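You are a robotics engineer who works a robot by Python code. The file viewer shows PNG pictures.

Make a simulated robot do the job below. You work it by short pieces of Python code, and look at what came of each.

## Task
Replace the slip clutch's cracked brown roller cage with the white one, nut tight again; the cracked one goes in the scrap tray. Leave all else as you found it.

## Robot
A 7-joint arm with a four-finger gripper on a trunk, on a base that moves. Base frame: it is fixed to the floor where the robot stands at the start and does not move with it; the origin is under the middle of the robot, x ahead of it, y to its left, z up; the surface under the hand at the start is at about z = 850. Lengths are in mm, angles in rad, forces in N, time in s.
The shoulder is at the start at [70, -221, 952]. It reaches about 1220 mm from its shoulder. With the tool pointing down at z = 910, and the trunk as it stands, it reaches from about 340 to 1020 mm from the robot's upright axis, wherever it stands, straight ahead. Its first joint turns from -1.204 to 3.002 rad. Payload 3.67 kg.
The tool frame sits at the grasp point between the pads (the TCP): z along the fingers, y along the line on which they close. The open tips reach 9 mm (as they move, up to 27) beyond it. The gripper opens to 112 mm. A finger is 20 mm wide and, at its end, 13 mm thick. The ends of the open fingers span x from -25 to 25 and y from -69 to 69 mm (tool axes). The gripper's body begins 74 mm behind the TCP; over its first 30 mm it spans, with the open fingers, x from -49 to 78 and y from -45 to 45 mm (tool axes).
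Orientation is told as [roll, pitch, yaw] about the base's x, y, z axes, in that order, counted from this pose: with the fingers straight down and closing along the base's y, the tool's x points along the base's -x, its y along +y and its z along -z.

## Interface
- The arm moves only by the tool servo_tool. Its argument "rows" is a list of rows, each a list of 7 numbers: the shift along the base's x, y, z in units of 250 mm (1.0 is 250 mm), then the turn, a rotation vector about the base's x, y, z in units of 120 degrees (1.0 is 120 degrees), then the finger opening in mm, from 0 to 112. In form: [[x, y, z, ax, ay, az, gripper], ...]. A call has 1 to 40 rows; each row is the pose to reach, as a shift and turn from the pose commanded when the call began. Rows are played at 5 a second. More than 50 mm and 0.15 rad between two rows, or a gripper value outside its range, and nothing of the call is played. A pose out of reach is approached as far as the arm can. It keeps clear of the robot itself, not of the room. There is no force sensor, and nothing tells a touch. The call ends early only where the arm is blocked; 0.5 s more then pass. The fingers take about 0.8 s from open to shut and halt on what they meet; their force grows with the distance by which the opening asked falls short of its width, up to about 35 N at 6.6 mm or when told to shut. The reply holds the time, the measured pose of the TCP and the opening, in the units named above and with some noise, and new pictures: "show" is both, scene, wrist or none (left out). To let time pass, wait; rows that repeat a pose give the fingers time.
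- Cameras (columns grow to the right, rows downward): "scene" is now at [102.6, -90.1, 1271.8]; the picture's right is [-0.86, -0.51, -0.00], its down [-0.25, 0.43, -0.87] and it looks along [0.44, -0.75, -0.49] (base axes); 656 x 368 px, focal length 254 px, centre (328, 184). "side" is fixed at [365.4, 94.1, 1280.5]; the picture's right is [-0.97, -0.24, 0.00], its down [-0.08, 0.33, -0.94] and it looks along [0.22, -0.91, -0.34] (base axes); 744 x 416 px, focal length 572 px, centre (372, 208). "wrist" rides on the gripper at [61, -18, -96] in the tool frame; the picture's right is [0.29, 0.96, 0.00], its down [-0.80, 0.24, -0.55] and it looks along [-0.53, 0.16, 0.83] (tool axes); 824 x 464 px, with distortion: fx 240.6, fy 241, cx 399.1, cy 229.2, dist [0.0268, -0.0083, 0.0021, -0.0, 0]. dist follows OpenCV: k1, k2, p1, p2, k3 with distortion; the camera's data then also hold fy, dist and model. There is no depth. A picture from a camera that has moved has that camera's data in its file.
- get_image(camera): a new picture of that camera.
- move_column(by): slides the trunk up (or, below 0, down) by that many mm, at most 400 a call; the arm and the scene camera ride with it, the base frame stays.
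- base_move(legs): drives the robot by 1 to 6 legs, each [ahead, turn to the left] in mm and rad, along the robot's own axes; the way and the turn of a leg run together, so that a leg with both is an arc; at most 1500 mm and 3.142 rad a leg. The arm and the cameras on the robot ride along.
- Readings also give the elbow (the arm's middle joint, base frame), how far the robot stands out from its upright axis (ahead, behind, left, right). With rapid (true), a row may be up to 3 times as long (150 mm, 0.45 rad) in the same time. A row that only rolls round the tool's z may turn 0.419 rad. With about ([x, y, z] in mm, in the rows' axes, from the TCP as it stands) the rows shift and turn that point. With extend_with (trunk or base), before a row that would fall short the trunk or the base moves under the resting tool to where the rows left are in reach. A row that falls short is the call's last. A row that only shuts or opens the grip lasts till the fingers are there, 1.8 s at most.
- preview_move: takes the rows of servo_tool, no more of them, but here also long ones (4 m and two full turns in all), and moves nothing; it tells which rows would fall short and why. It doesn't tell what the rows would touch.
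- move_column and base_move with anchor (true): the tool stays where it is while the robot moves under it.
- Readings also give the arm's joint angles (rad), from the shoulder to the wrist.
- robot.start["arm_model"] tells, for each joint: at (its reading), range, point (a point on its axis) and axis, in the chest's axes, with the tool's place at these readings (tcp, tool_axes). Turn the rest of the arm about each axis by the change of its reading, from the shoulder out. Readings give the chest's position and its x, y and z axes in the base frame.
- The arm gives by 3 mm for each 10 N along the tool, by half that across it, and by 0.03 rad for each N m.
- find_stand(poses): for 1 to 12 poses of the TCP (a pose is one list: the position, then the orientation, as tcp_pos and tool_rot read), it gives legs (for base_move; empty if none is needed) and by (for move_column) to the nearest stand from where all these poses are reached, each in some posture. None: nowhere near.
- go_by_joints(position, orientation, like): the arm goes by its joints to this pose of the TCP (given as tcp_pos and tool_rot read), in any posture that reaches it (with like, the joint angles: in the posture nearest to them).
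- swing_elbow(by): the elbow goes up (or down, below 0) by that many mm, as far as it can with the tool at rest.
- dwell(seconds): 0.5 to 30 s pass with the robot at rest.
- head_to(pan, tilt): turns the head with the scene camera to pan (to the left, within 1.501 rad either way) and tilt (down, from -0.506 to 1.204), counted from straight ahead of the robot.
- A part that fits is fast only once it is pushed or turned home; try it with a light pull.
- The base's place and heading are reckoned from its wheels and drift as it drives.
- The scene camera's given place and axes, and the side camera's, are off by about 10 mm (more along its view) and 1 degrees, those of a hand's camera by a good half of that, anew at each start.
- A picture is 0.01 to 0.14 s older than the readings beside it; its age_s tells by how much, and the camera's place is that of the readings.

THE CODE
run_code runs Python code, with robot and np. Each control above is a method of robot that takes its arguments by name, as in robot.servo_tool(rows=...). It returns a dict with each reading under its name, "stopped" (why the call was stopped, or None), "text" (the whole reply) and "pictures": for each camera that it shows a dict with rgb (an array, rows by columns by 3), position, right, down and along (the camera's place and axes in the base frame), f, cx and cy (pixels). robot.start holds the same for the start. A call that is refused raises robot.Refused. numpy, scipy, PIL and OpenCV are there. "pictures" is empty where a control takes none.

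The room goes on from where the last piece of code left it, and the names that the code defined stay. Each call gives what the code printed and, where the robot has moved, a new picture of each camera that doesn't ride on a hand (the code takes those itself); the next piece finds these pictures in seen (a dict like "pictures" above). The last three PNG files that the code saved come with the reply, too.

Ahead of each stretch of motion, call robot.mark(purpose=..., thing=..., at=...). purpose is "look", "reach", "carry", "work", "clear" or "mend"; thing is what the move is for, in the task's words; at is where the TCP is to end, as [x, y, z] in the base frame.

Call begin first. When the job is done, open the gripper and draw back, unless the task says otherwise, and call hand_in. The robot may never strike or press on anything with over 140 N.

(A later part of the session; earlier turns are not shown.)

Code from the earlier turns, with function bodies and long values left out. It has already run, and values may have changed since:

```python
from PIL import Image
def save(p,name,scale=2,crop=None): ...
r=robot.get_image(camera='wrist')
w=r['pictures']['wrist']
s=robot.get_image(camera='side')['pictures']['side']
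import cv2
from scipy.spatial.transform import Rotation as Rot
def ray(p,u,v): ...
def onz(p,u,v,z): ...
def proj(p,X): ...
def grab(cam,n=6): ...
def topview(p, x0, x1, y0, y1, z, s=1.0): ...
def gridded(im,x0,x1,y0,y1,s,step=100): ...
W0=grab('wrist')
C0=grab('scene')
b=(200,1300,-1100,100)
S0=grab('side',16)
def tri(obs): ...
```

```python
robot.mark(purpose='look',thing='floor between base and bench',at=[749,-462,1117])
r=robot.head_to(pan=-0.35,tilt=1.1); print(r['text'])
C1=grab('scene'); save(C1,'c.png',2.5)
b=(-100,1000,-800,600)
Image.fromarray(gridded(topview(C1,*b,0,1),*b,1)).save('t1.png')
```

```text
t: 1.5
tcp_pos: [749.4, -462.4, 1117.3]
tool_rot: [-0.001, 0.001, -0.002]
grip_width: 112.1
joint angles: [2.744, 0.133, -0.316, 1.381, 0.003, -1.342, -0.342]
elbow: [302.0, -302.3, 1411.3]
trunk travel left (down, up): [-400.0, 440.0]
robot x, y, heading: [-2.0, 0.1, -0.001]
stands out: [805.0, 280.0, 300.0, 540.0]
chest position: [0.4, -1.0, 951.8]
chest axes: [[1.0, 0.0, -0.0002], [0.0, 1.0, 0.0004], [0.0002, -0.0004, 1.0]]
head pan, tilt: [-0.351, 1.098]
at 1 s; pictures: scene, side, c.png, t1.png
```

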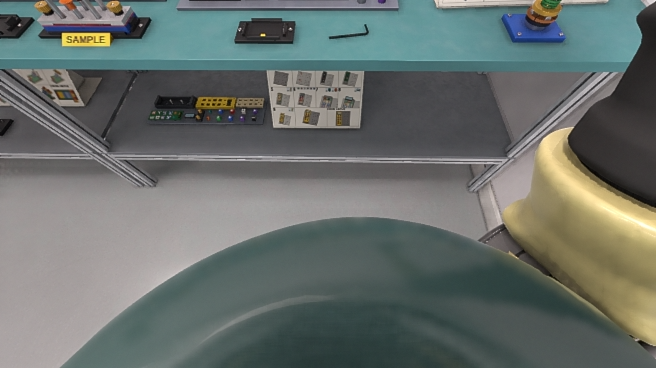

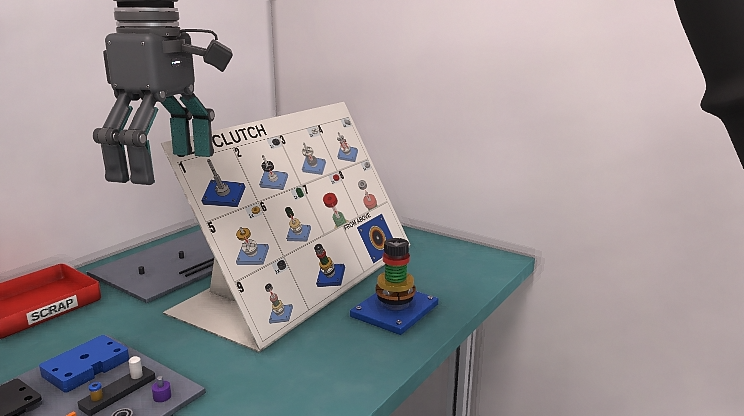

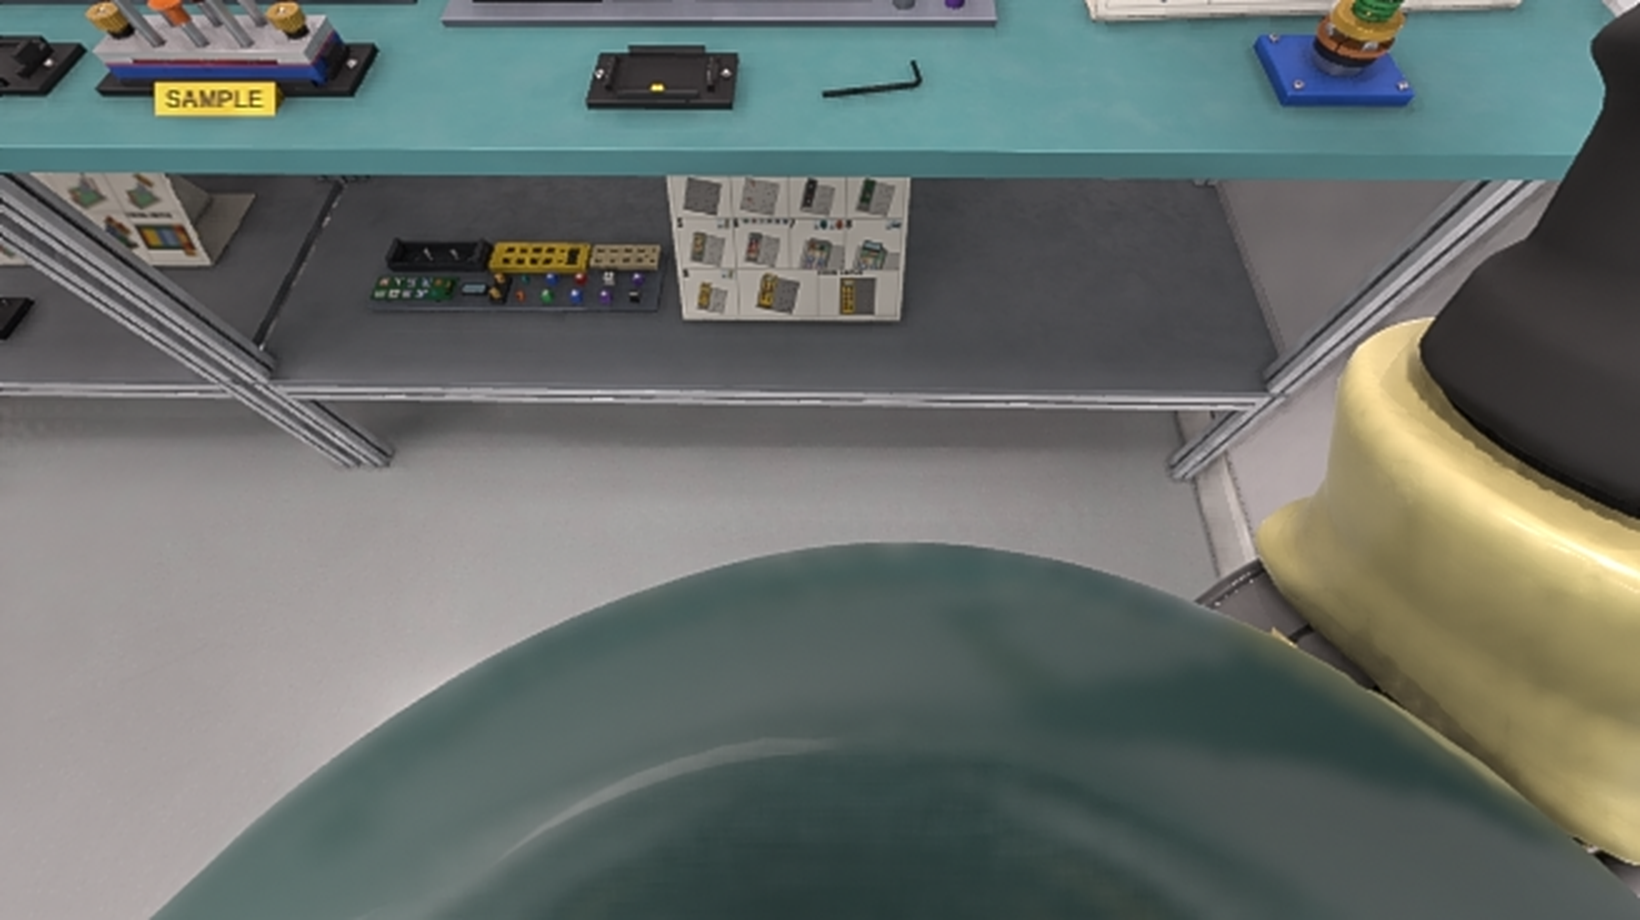

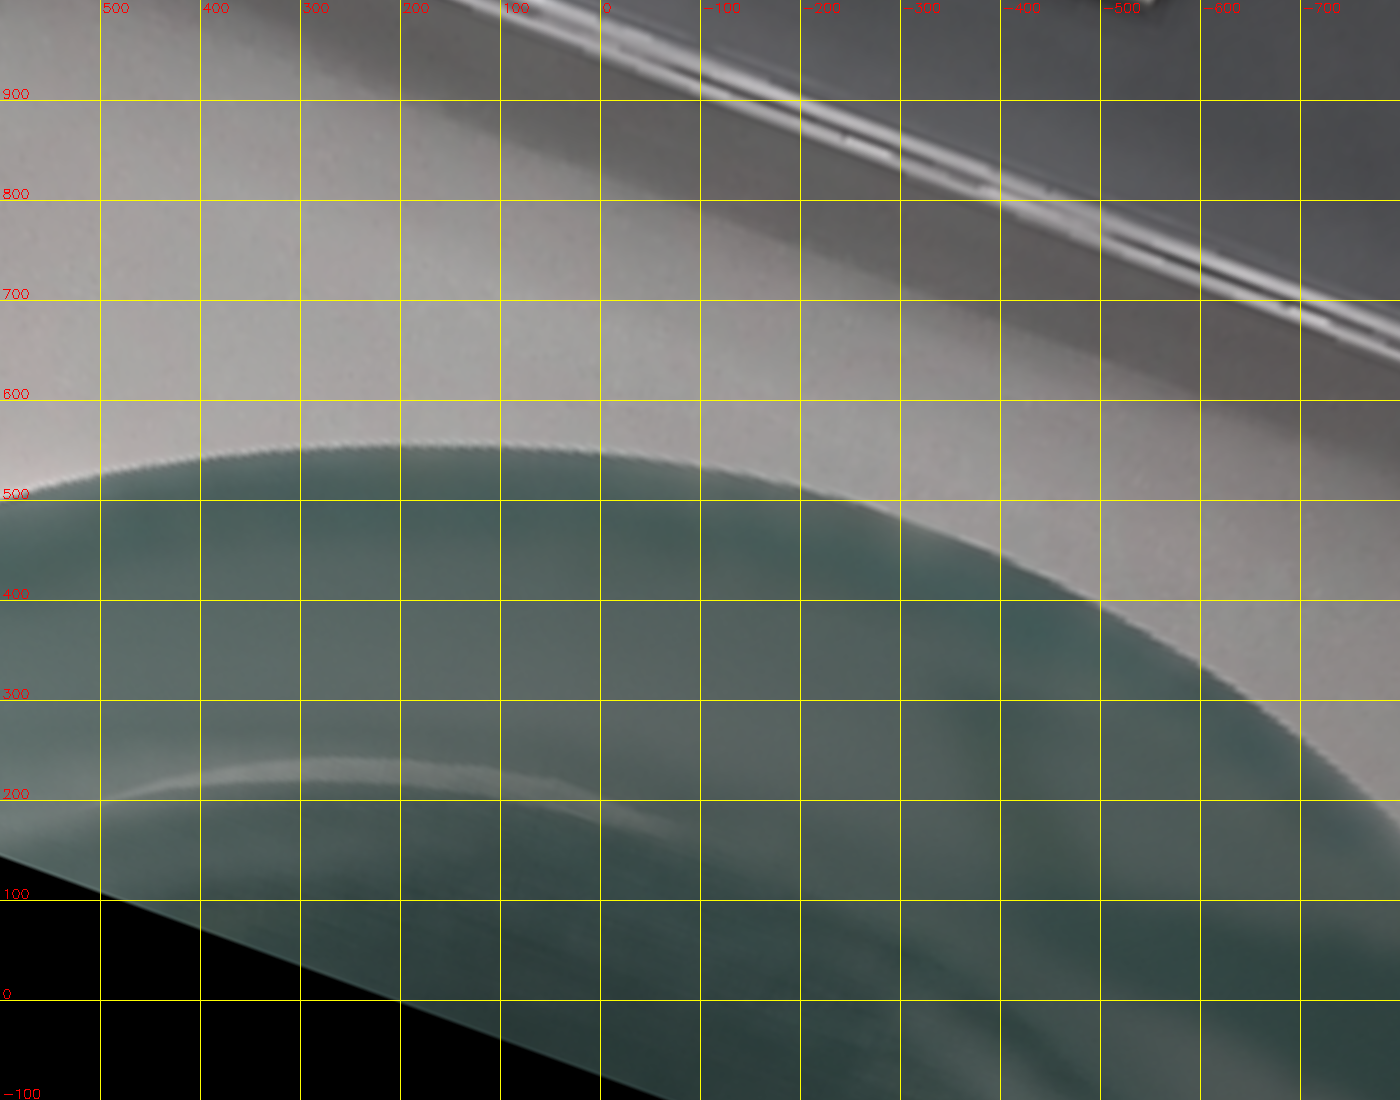

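```python
print(onz(C1,152,186,0),onz(C1,472,190,0))
robot.mark(purpose='reach',thing='stand at the slip clutch',at=[726,-803,1347])
r=robot.move_column(by=230); print(r['text'])
r=robot.base_move(legs=[[115,-0.40],[115,0]]); print(r['text'])
W1=grab('wrist'); save(W1,'w.png',2)
```

```text
[1015.76119317  653.88456086    0.        ] [ 404.04084462 -946.92812656    0.        ]
t: 4.8
tcp_pos: [750.3, -462.3, 1346.7]
tool_rot: [-0.001, 0.001, -0.002]
grip_width: 112.1
joint angles: [2.742, 0.134, -0.316, 1.381, 0.003, -1.34, -0.342]
elbow: [301.3, -300.1, 1641.7]
trunk travel left (down, up): [-630.0, 210.0]
robot x, y, heading: [-2.0, 0.1, -0.001]
stands out: [805.0, 280.0, 300.0, 541.0]
chest position: [-0.8, 0.1, 1182.4]
chest axes: [[1.0, 0.0, -0.0001], [0.0, 1.0, 0.0004], [0.0001, -0.0004, 1.0]]
head pan, tilt: [-0.351, 1.098]
t: 7.3
tcp_pos: [721.6, -786.0, 1349.5]
tool_rot: [-0.001, -0.001, -0.404]
grip_width: 112.1
joint angles: [2.744, 0.134, -0.316, 1.382, 0.003, -1.342, -0.342]
elbow: [373.2, -461.5, 1642.2]
trunk travel left (down, up): [-631.0, 209.0]
robot x, y, heading: [215.2, -67.3, -0.402]
stands out: [802.0, 280.0, 300.0, 540.0]
chest position: [213.2, -67.1, 1183.3]
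chest axes: [[0.9194, -0.3933, 0.0013], [0.3933, 0.9194, 0.0002], [-0.0012, 0.0004, 1.0]]
head pan, tilt: [-0.351, 1.098]
at 7 s; pictures: scene, side, w.png
```

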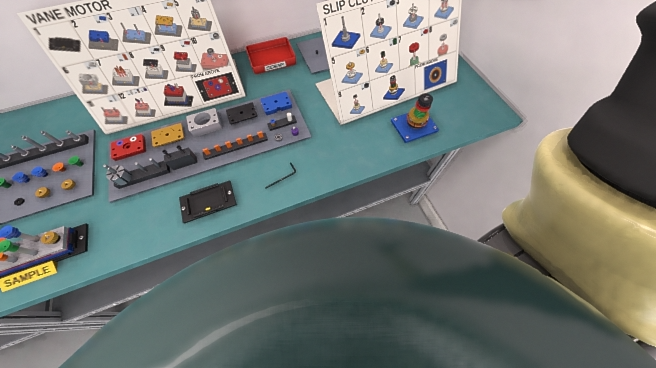

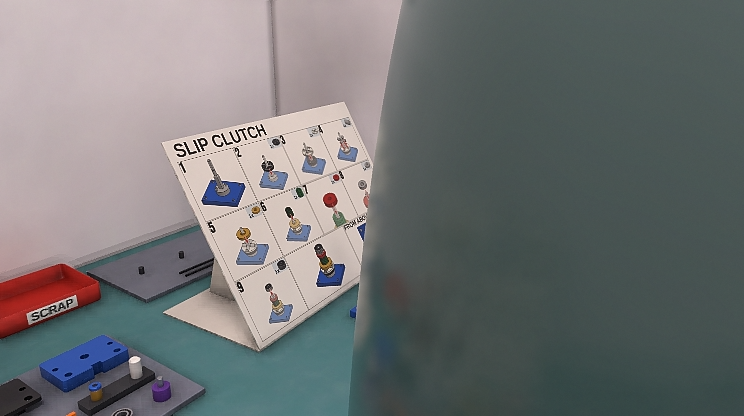

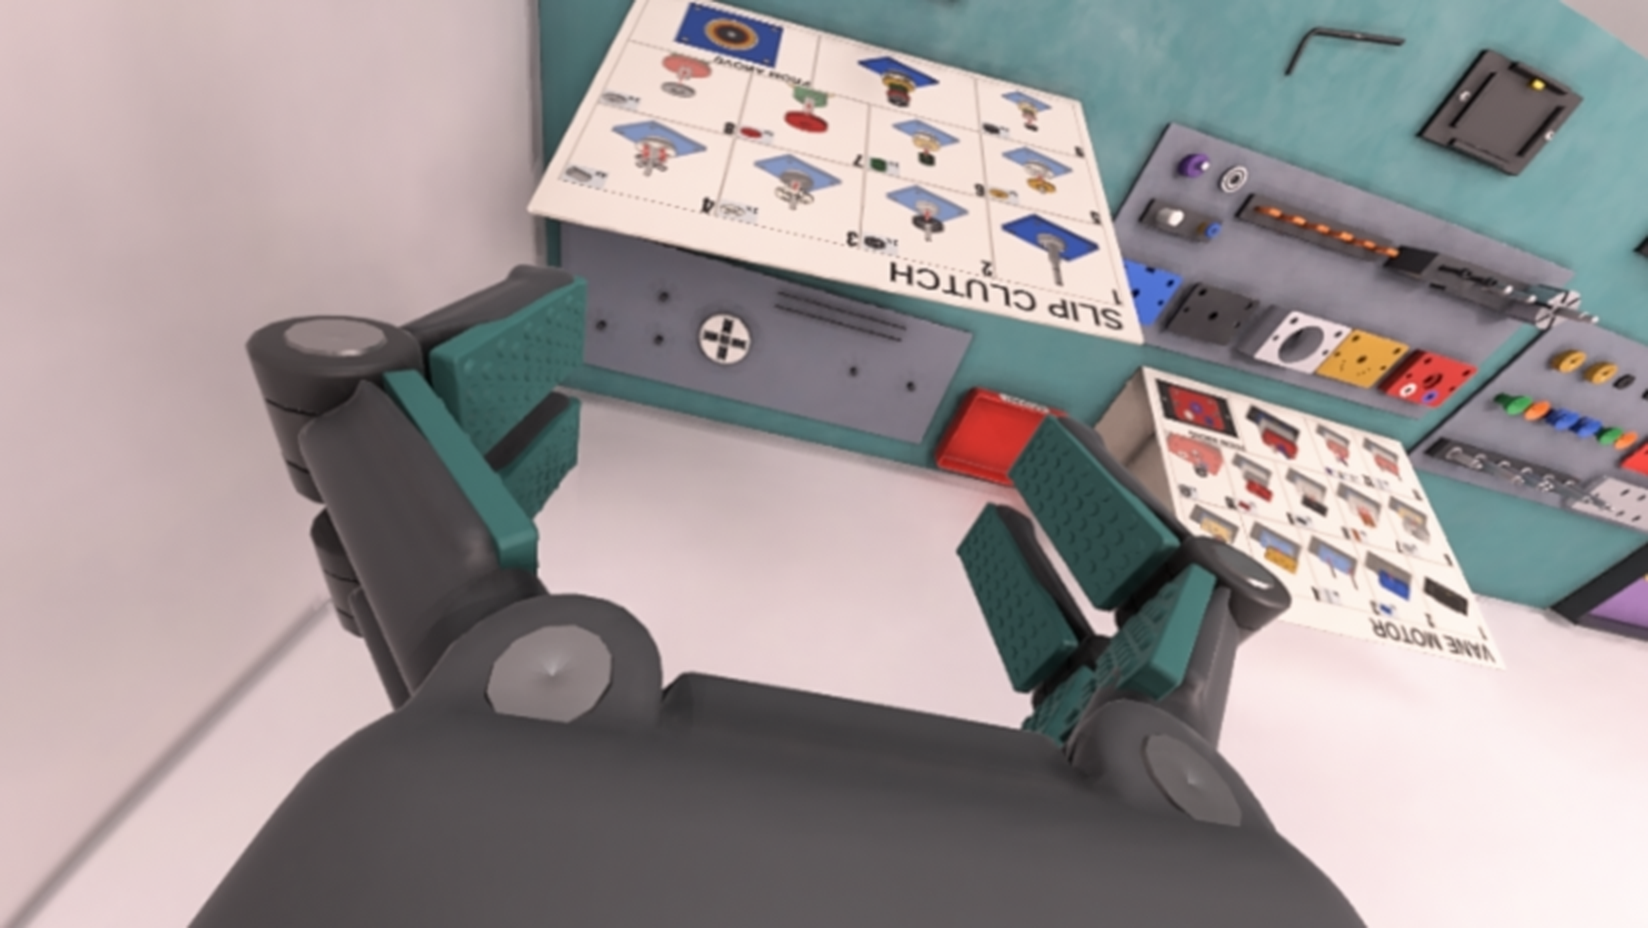

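```python
W1=grab('wrist',12); C2=grab('scene',12)
b=(350,1150,-1150,-250)
Image.fromarray(gridded(topview(W1,*b,850,1.6),*b,1.6)).save('t1.png')
save(W1,'w.png',8,(280,30,490,215))
save(C2,'c.png',8,(300,0,480,160))
print(onz(W1,362,169.5,856))
```

```text
[ 858.89662152 -898.27191845  856.        ]
at 7 s; pictures: t1.png, w.png, c.png
```

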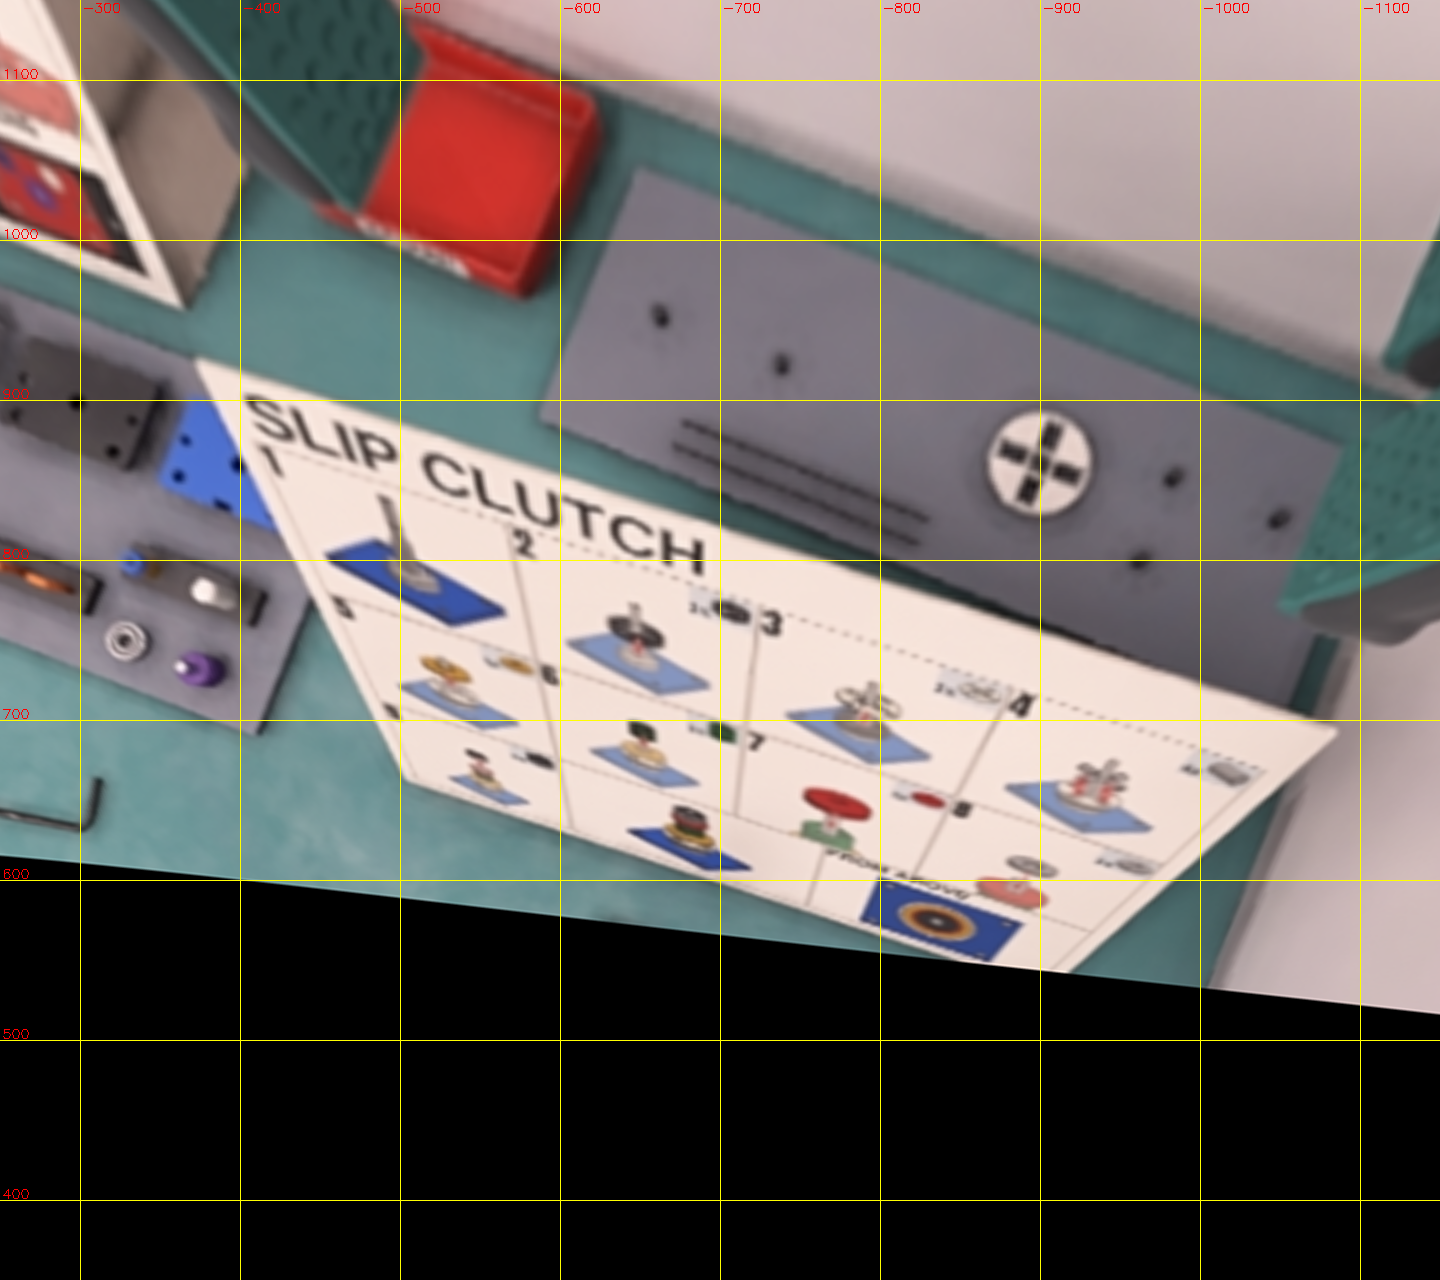

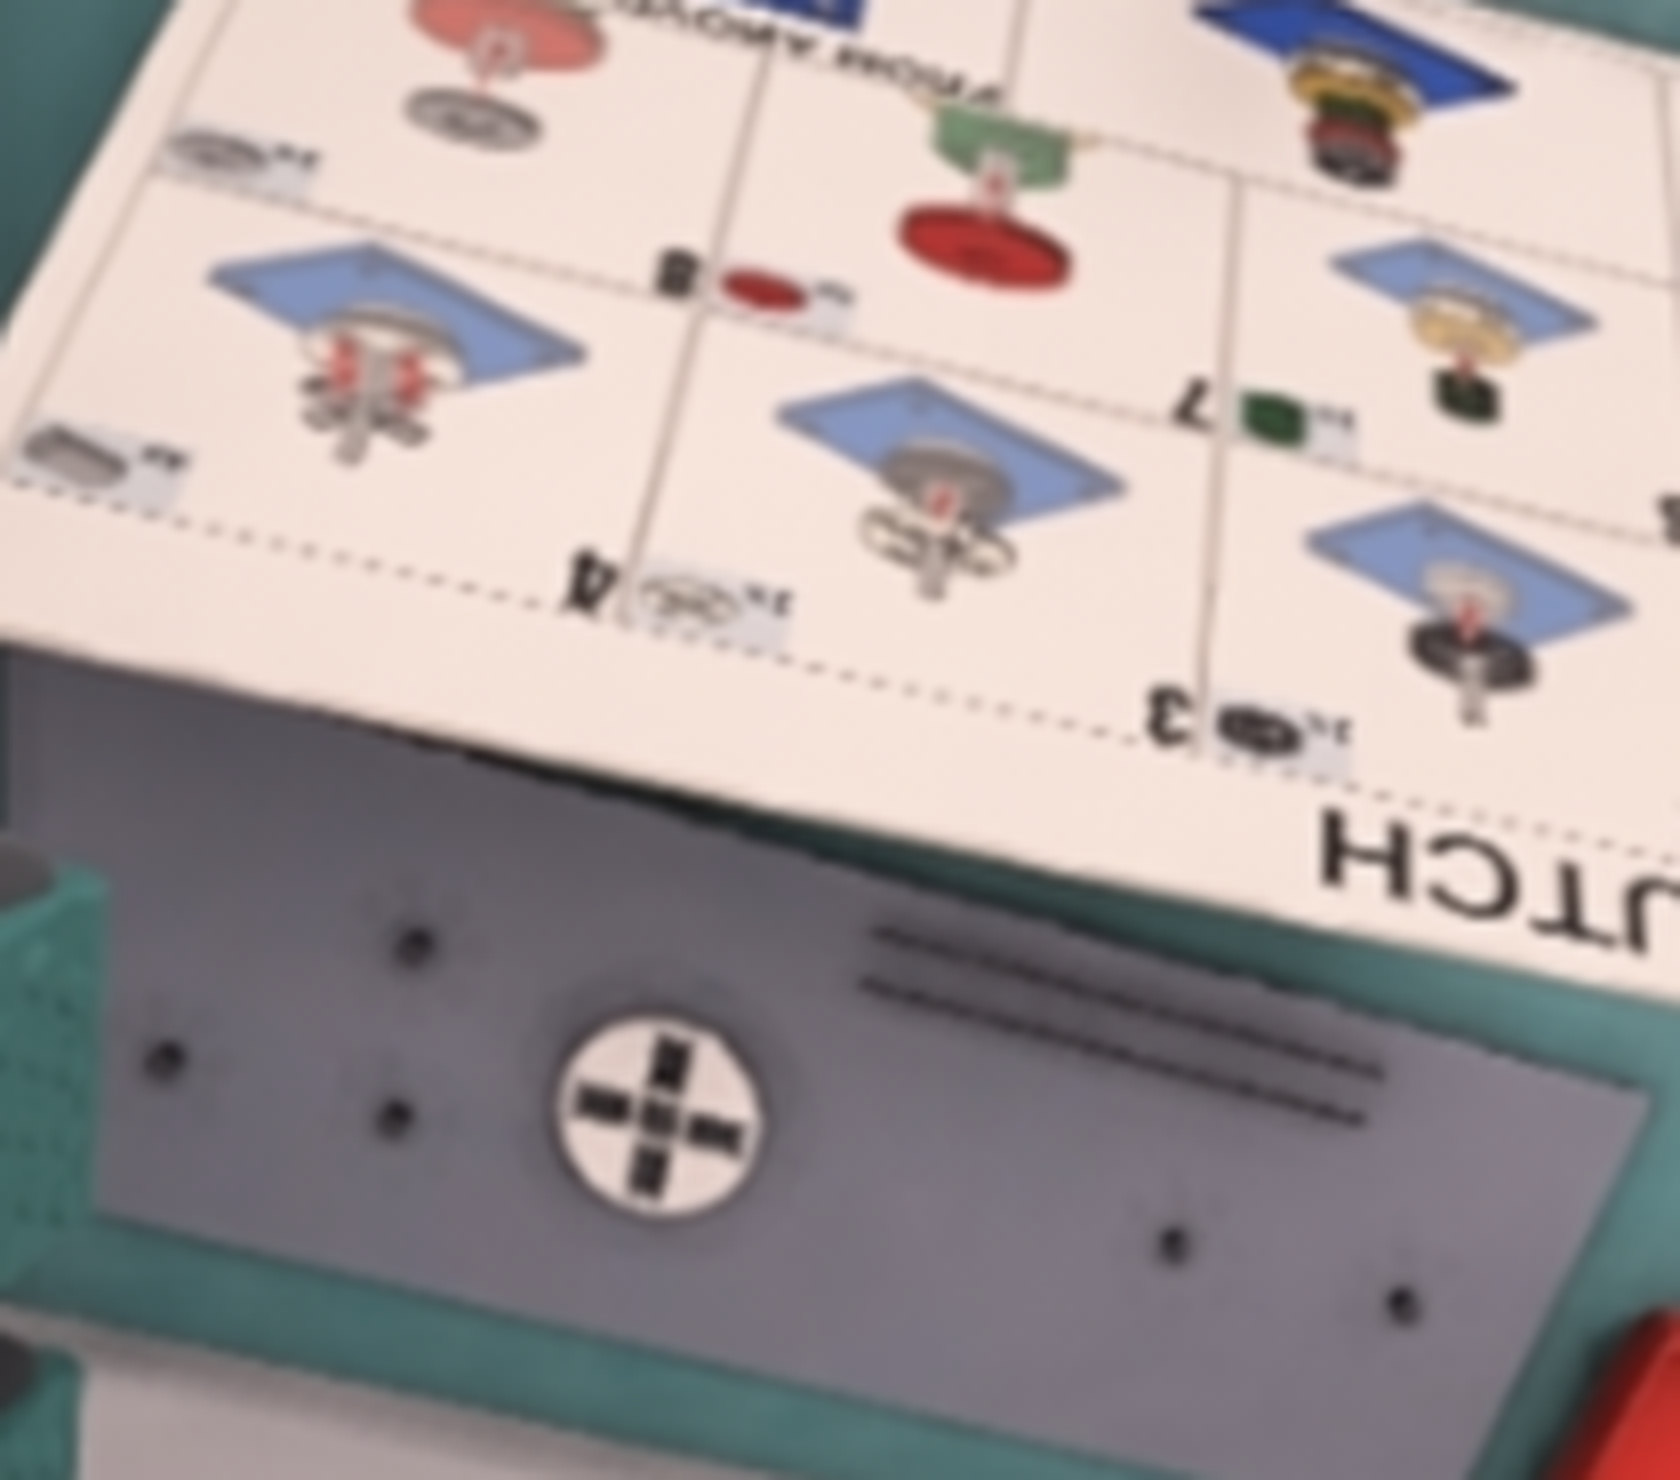

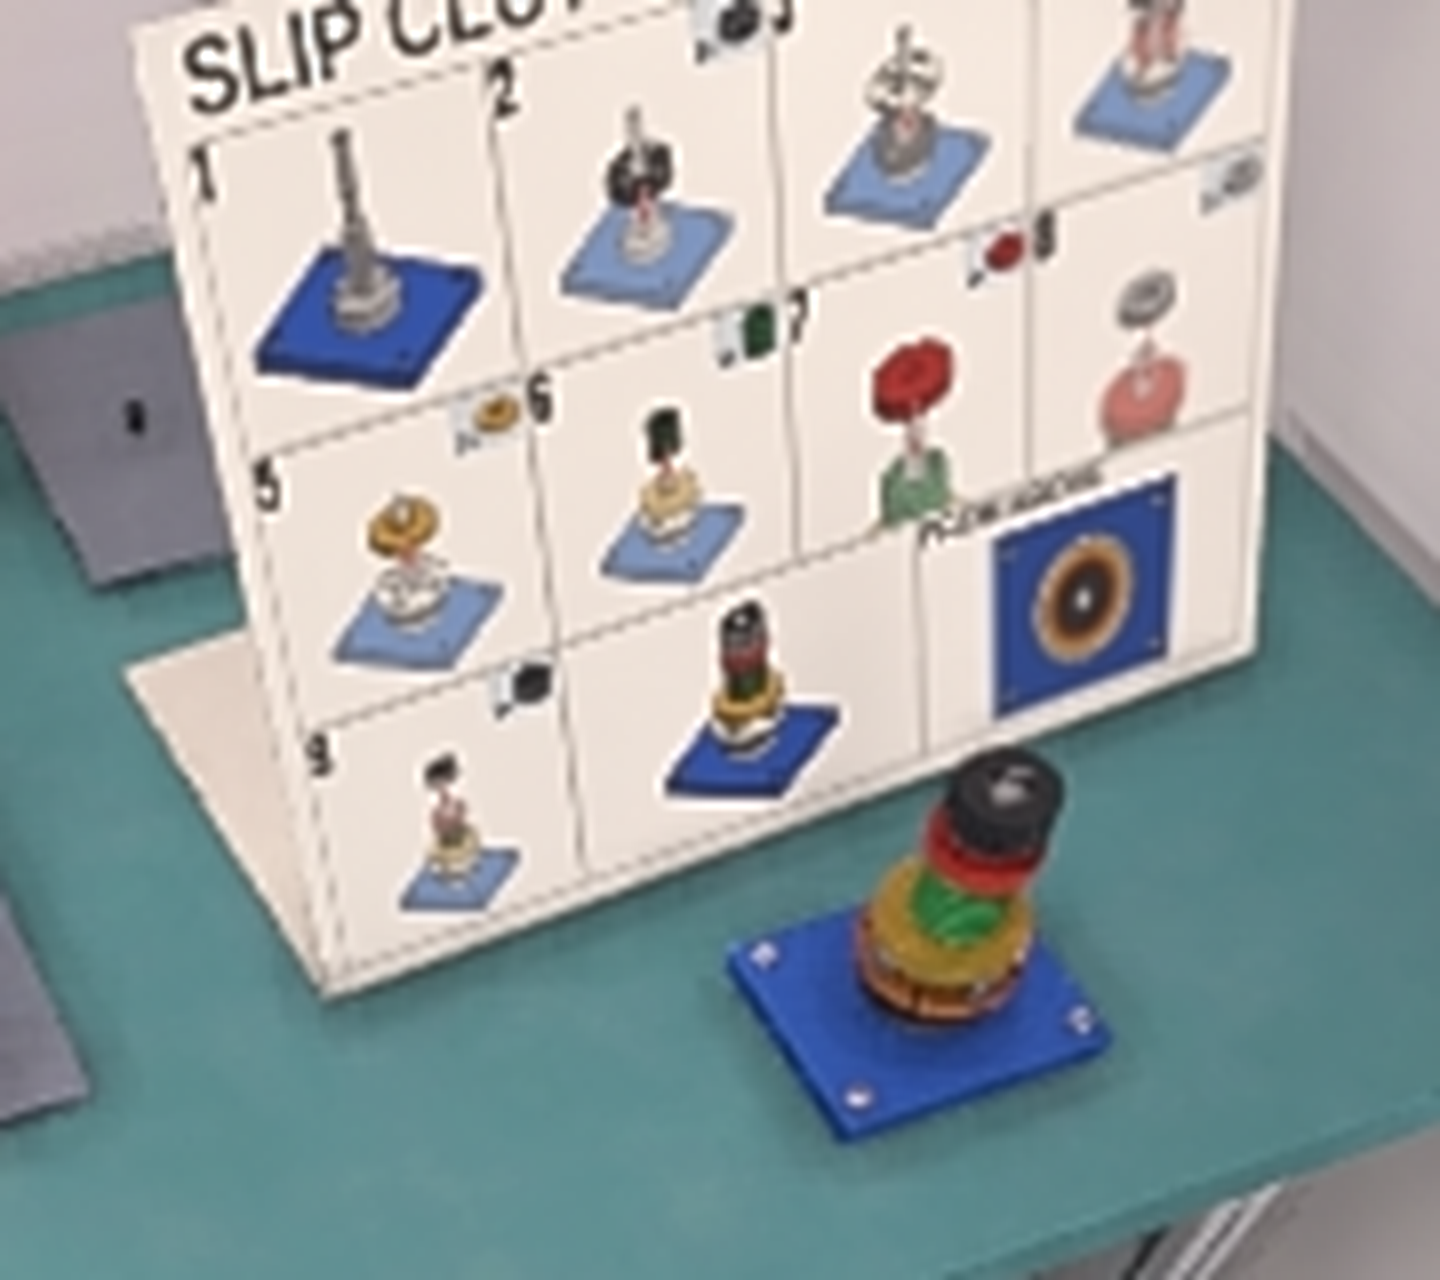

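```python
R0=np.diag([-1.,1,-1])
def Rtool(rot): return Rot.from_euler('xyz',rot).as_matrix()@R0
def rd():
    r=robot.get_image(camera='wrist'); return r
r=rd(); print(r['text'])
def camtool(p,pos,rot):
    R=Rtool(rot); return R.T@(np.array(p['position'])-pos), R.T@np.stack([p['right'],p['down'],p['along']],1)
st=dict(pos=np.array([721.6,-786.0,1349.5]),rot=np.array([-0.001,-0.001,-0.404]))
print(camtool(W1,st['pos'],st['rot']))
print(camtool(W0,np.array(robot.start['tcp_pos']),robot.start['tool_rot']))
ct,cR=camtool(W1,st['pos'],st['rot'])
pt=dict(W1); pt.update(position=ct,right=cR[:,0],down=cR[:,1],along=cR[:,2])
def draw(p,pts,crop,scale,name,lines=[]):
    im=np.array(Image.fromarray(p['rgb']).crop(crop).resize((int((crop[2]-crop[0])*scale),int((crop[3]-crop[1])*scale)),Image.BICUBIC))
    f=lambda uv:((np.asarray(uv)+.5-np.array(crop[:2]))*scale-.5)
    for X in pts:
        q=f(proj(p,X)); cv2.circle(im,(int(round(q[0])),int(round(q[1]))),3,(255,255,0),-1)
    for L in lines:
        q=f(proj(p,L)); cv2.polylines(im,[np.round(q*16).astype(np.int32)],False,(255,255,0),1,cv2.LINE_AA,4)
    if name: Image.fromarray(im).save(name)
    return im
pts=[[x,y,9] for x in(-25,-5,5,25) for y in(-56,56)]
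draw(pt,pts,(200,120,320,290),8,'a.png'); draw(pt,pts,(460,190,620,370),8,'b.png')
print(tri([(S0,396.5,242.3),(C2,426,97.7)]))
```

```text
taken
(array([ 60.2961703 , -20.3690366 , -96.64002378]), array([[ 2.88323100e-01, -7.96906469e-01, -5.30930620e-01],
       [ 9.57547184e-01,  2.39735324e-01,  1.60197417e-01],
       [-3.45869944e-04, -5.54543383e-01,  8.32171565e-01]]))
(array([ 60.16154978, -18.11759498, -97.4218183 ]), array([[ 0.28931588, -0.79646641, -0.53111117],
       [ 0.9572221 ,  0.2397394 ,  0.16189277],
       [-0.00166791, -0.55523676,  0.83180783]]))
(array([ 518.86330169, -702.71574443,  929.7576338 ]), [array([2.3, 0.9]), array([-1., -1.])])
at 7 s; pictures: a.png, b.png
```

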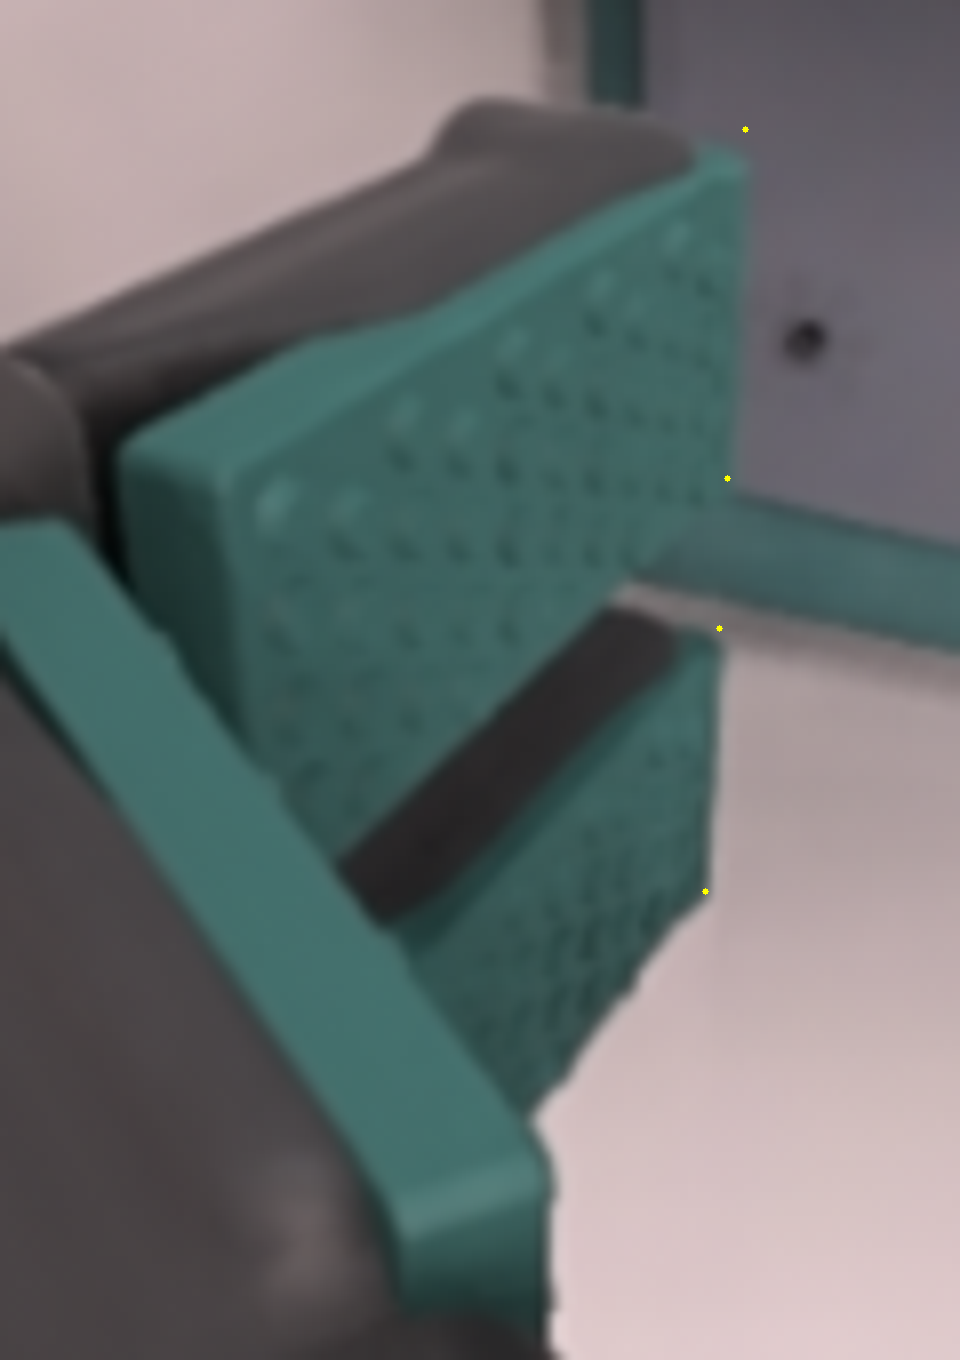

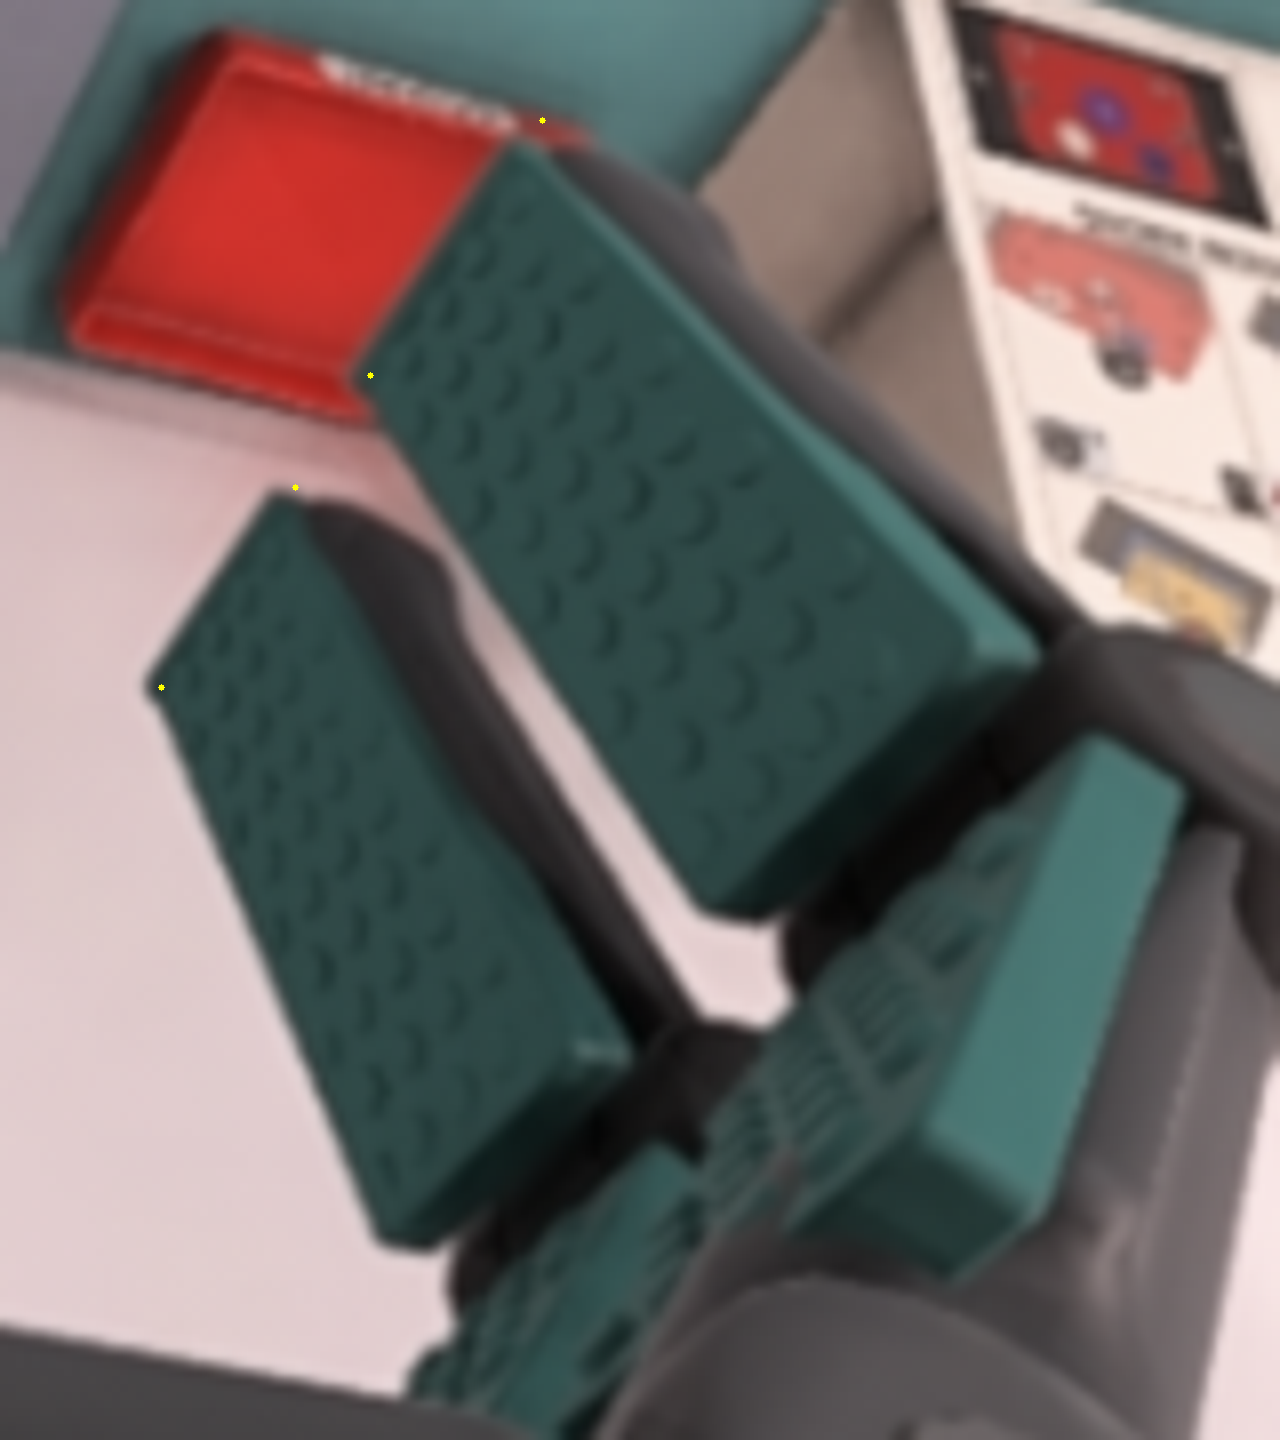

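```python
for i in range(4):
    r=robot.get_image(camera='wrist'); p=r['pictures']['wrist']; print(p['position'],p['right'],p['along'],p['age_s'])
print(r.keys())
scr=[(358.6,307.4),(399.0,321.6),(430.4,297.3)]
P=[onz(S0,u,v,862) for u,v in scr]; print(P,(P[0]+P[2])/2)
scr=[(395.4,119.2),(407.2,137.2),(435.2,127.4)]
P=[onz(C2,u,v,862) for u,v in scr]; print(P,(P[0]+P[2])/2)
CMD=dict(pos=np.array([721.6,-786.0,1349.5]),R=Rot.from_euler('xyz',[-0.001,-0.001,-0.404]).as_matrix(),g=112.,yaw=-0.404)
def mkrows(path):
    # path: list of (pos, yaw, grip); rotation relative to CMD
    rows=[]
    for pos,yaw,g in path:
        dy=yaw-CMD['yaw']
        rows.append(list((np.array(pos)-CMD['pos'])/250)+[0,0,dy/np.radians(120),float(g)])
    return rows
for dz in (0,200):
  for yaw in (-3.4,):
    path=[([510,-630,1080+dz],-1.9,70),([510,-630,1040+dz],yaw,70),([510,-630,965+dz],yaw,70),([510,-630,965+dz],-0.8,70),([510,-630,965+dz],1.8,70)]
    r=robot.preview_move(rows=mkrows(path)); print(dz,r['text'])
```

```text
[ 658.1 -780.9 1446.1] [ 1.113e-01  9.938e-01 -9.000e-04] [ 0.5516 -0.0625 -0.8318] 0.038
[ 658.1 -780.9 1446.1] [ 1.113e-01  9.938e-01 -9.000e-04] [ 0.5516 -0.0625 -0.8318] 0.038
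[ 658.1 -780.9 1446.1] [ 1.113e-01  9.938e-01 -9.000e-04] [ 0.5516 -0.0625 -0.8318] 0.038
[ 658.1 -780.9 1446.1] [ 1.113e-01  9.938e-01 -9.000e-04] [ 0.5516 -0.0625 -0.8318] 0.038
dict_keys(['stopped', 'text', 'taken', 'pictures'])
[array([ 559.327445  , -612.45640227,  862.        ]), array([ 494.60899536, -588.02177565,  862.        ]), array([ 462.33520815, -667.38209468,  862.        ])] [ 510.83132658 -639.91924848  862.        ]
[array([ 550.91340628, -637.31862675,  862.        ]), array([ 484.45154683, -610.23029574,  862.        ]), array([ 450.57356146, -698.35784215,  862.        ])] [ 500.74348387 -667.83823445  862.        ]
0 every row is in reach
200 would fall short: row 2, 3, 4 (row 2: joint 1, 7 at its end (1 is at the shoulder); short by 20.0 mm and 0.75 rad; another posture of the arm reaches the last pose; with extend_with the robot looks for a place from which the rows are in reach)
at 7 s; pictures: scene, side
```

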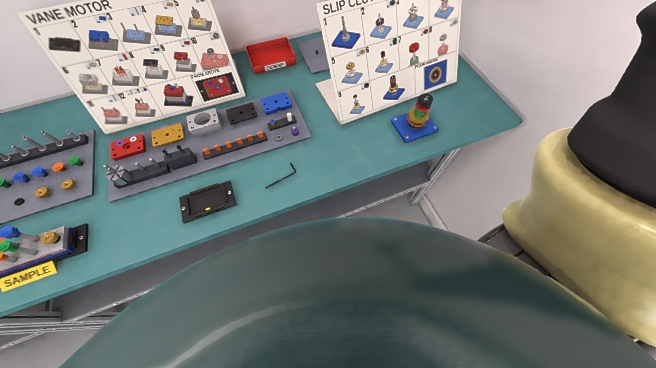

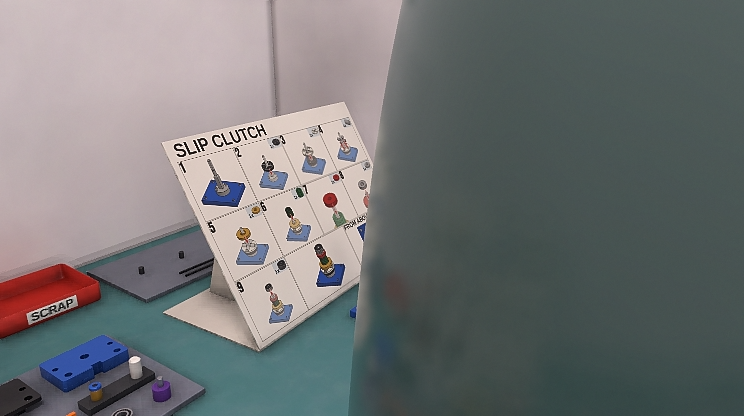

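```python
LOG=[]
def logr(r,tag=''):
    e=dict(tag=tag,t=r['t'],pos=np.array(r['tcp_pos']),rot=np.array(r['tool_rot']),g=r['grip_width'],q=np.array(r['joint angles']),cmd=CMD['pos'].copy(),yaw=CMD['yaw'],gc=CMD['g'])
    e['w']=robot.get_image(camera='wrist')['pictures']['wrist']
    e['s']=robot.get_image(camera='side')['pictures']['side']
    LOG.append(e)
    print(len(LOG)-1,tag,'t',r['t'],'stop',r['stopped'],'cmd',np.round(CMD['pos'],1),round(CMD['yaw'],3),'pos',e['pos'],e['rot'],'g',e['g'],'q',e['q'])
    return e
def seg(p0,y0,g0,p1,y1,g1,vmax=40,wmax=0.14,n=None,ease=True):
    p0=np.array(p0,float);p1=np.array(p1,float)
    L=np.linalg.norm(p1-p0); m=max(L/vmax,abs(y1-y0)/wmax,1e-6)
    if n is None: n=int(np.ceil(m))+(1 if ease and m>1.0 else 0)
    w=np.ones(n)
    if ease and n>=3: w[0]=w[-1]=0.5
    s=np.cumsum(w)/w.sum()
    return [(p0+(p1-p0)*t,y0+(y1-y0)*t,g0+(g1-g0)*t) for t in s]
def play(path,tag='',**kw):
    e=None
    while path:
        part,path=path[:40],path[40:]
        r=robot.servo_tool(rows=mkrows(part),**kw)
        CMD['pos']=np.array(part[-1][0],float); CMD['yaw']=part[-1][1]; CMD['g']=part[-1][2]
        if r['stopped'] or 'short' in r['text']:
            print('!!',r['text']); return logr(r,tag+' STOPPED')
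    return logr(r,tag)
def to(pos=None,yaw=None,g=None,tag='',**kw):
    pos=CMD['pos'] if pos is None else pos; yaw=CMD['yaw'] if yaw is None else yaw; g=CMD['g'] if g is None else g
    return play(seg(CMD['pos'],CMD['yaw'],CMD['g'],pos,yaw,g,**kw),tag)
robot.mark(purpose='reach',thing='nut of the slip clutch',at=[505,-655,960])
r=robot.base_move(legs=[[-45,0]]); print(r['text'])
CMD['pos']=np.array(r['tcp_pos']); CMD['yaw']=r['tool_rot'][2]
logr(r,'back')
e=to([530,-665,1130],-1.5,80,'A')
save(e['w'],'w.png',2)
```

```text
t: 8.8
tcp_pos: [680.7, -768.6, 1347.0]
tool_rot: [0.002, 0.0, -0.406]
grip_width: 112.1
joint angles: [2.744, 0.134, -0.314, 1.382, 0.003, -1.342, -0.342]
elbow: [329.9, -444.7, 1642.9]
trunk travel left (down, up): [-631.0, 209.0]
robot x, y, heading: [177.2, -54.6, -0.404]
stands out: [805.0, 280.0, 300.0, 541.0]
chest position: [173.2, -50.3, 1182.8]
chest axes: [[0.9195, -0.393, -0.0007], [0.393, 0.9195, 0.0008], [0.0003, -0.001, 1.0]]
head pan, tilt: [-0.351, 1.098]
0 back t 8.8 stop None cmd [ 680.7 -768.6 1347. ] -0.406 pos [ 680.7 -768.6 1347. ] [ 0.002  0.    -0.406] g 112.1 q [ 2.744  0.134 -0.314  1.382  0.003 -1.342 -0.342]
1 A t 11.6 stop None cmd [ 530. -665. 1130.] -1.5 pos [ 529.  -665.5 1130.2] [ 0.003  0.002 -1.5  ] g 80.1 q [ 2.782 -0.096 -0.525  2.093  0.36  -0.812  0.37 ]
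at 12 s; pictures: scene, side, w.png
```

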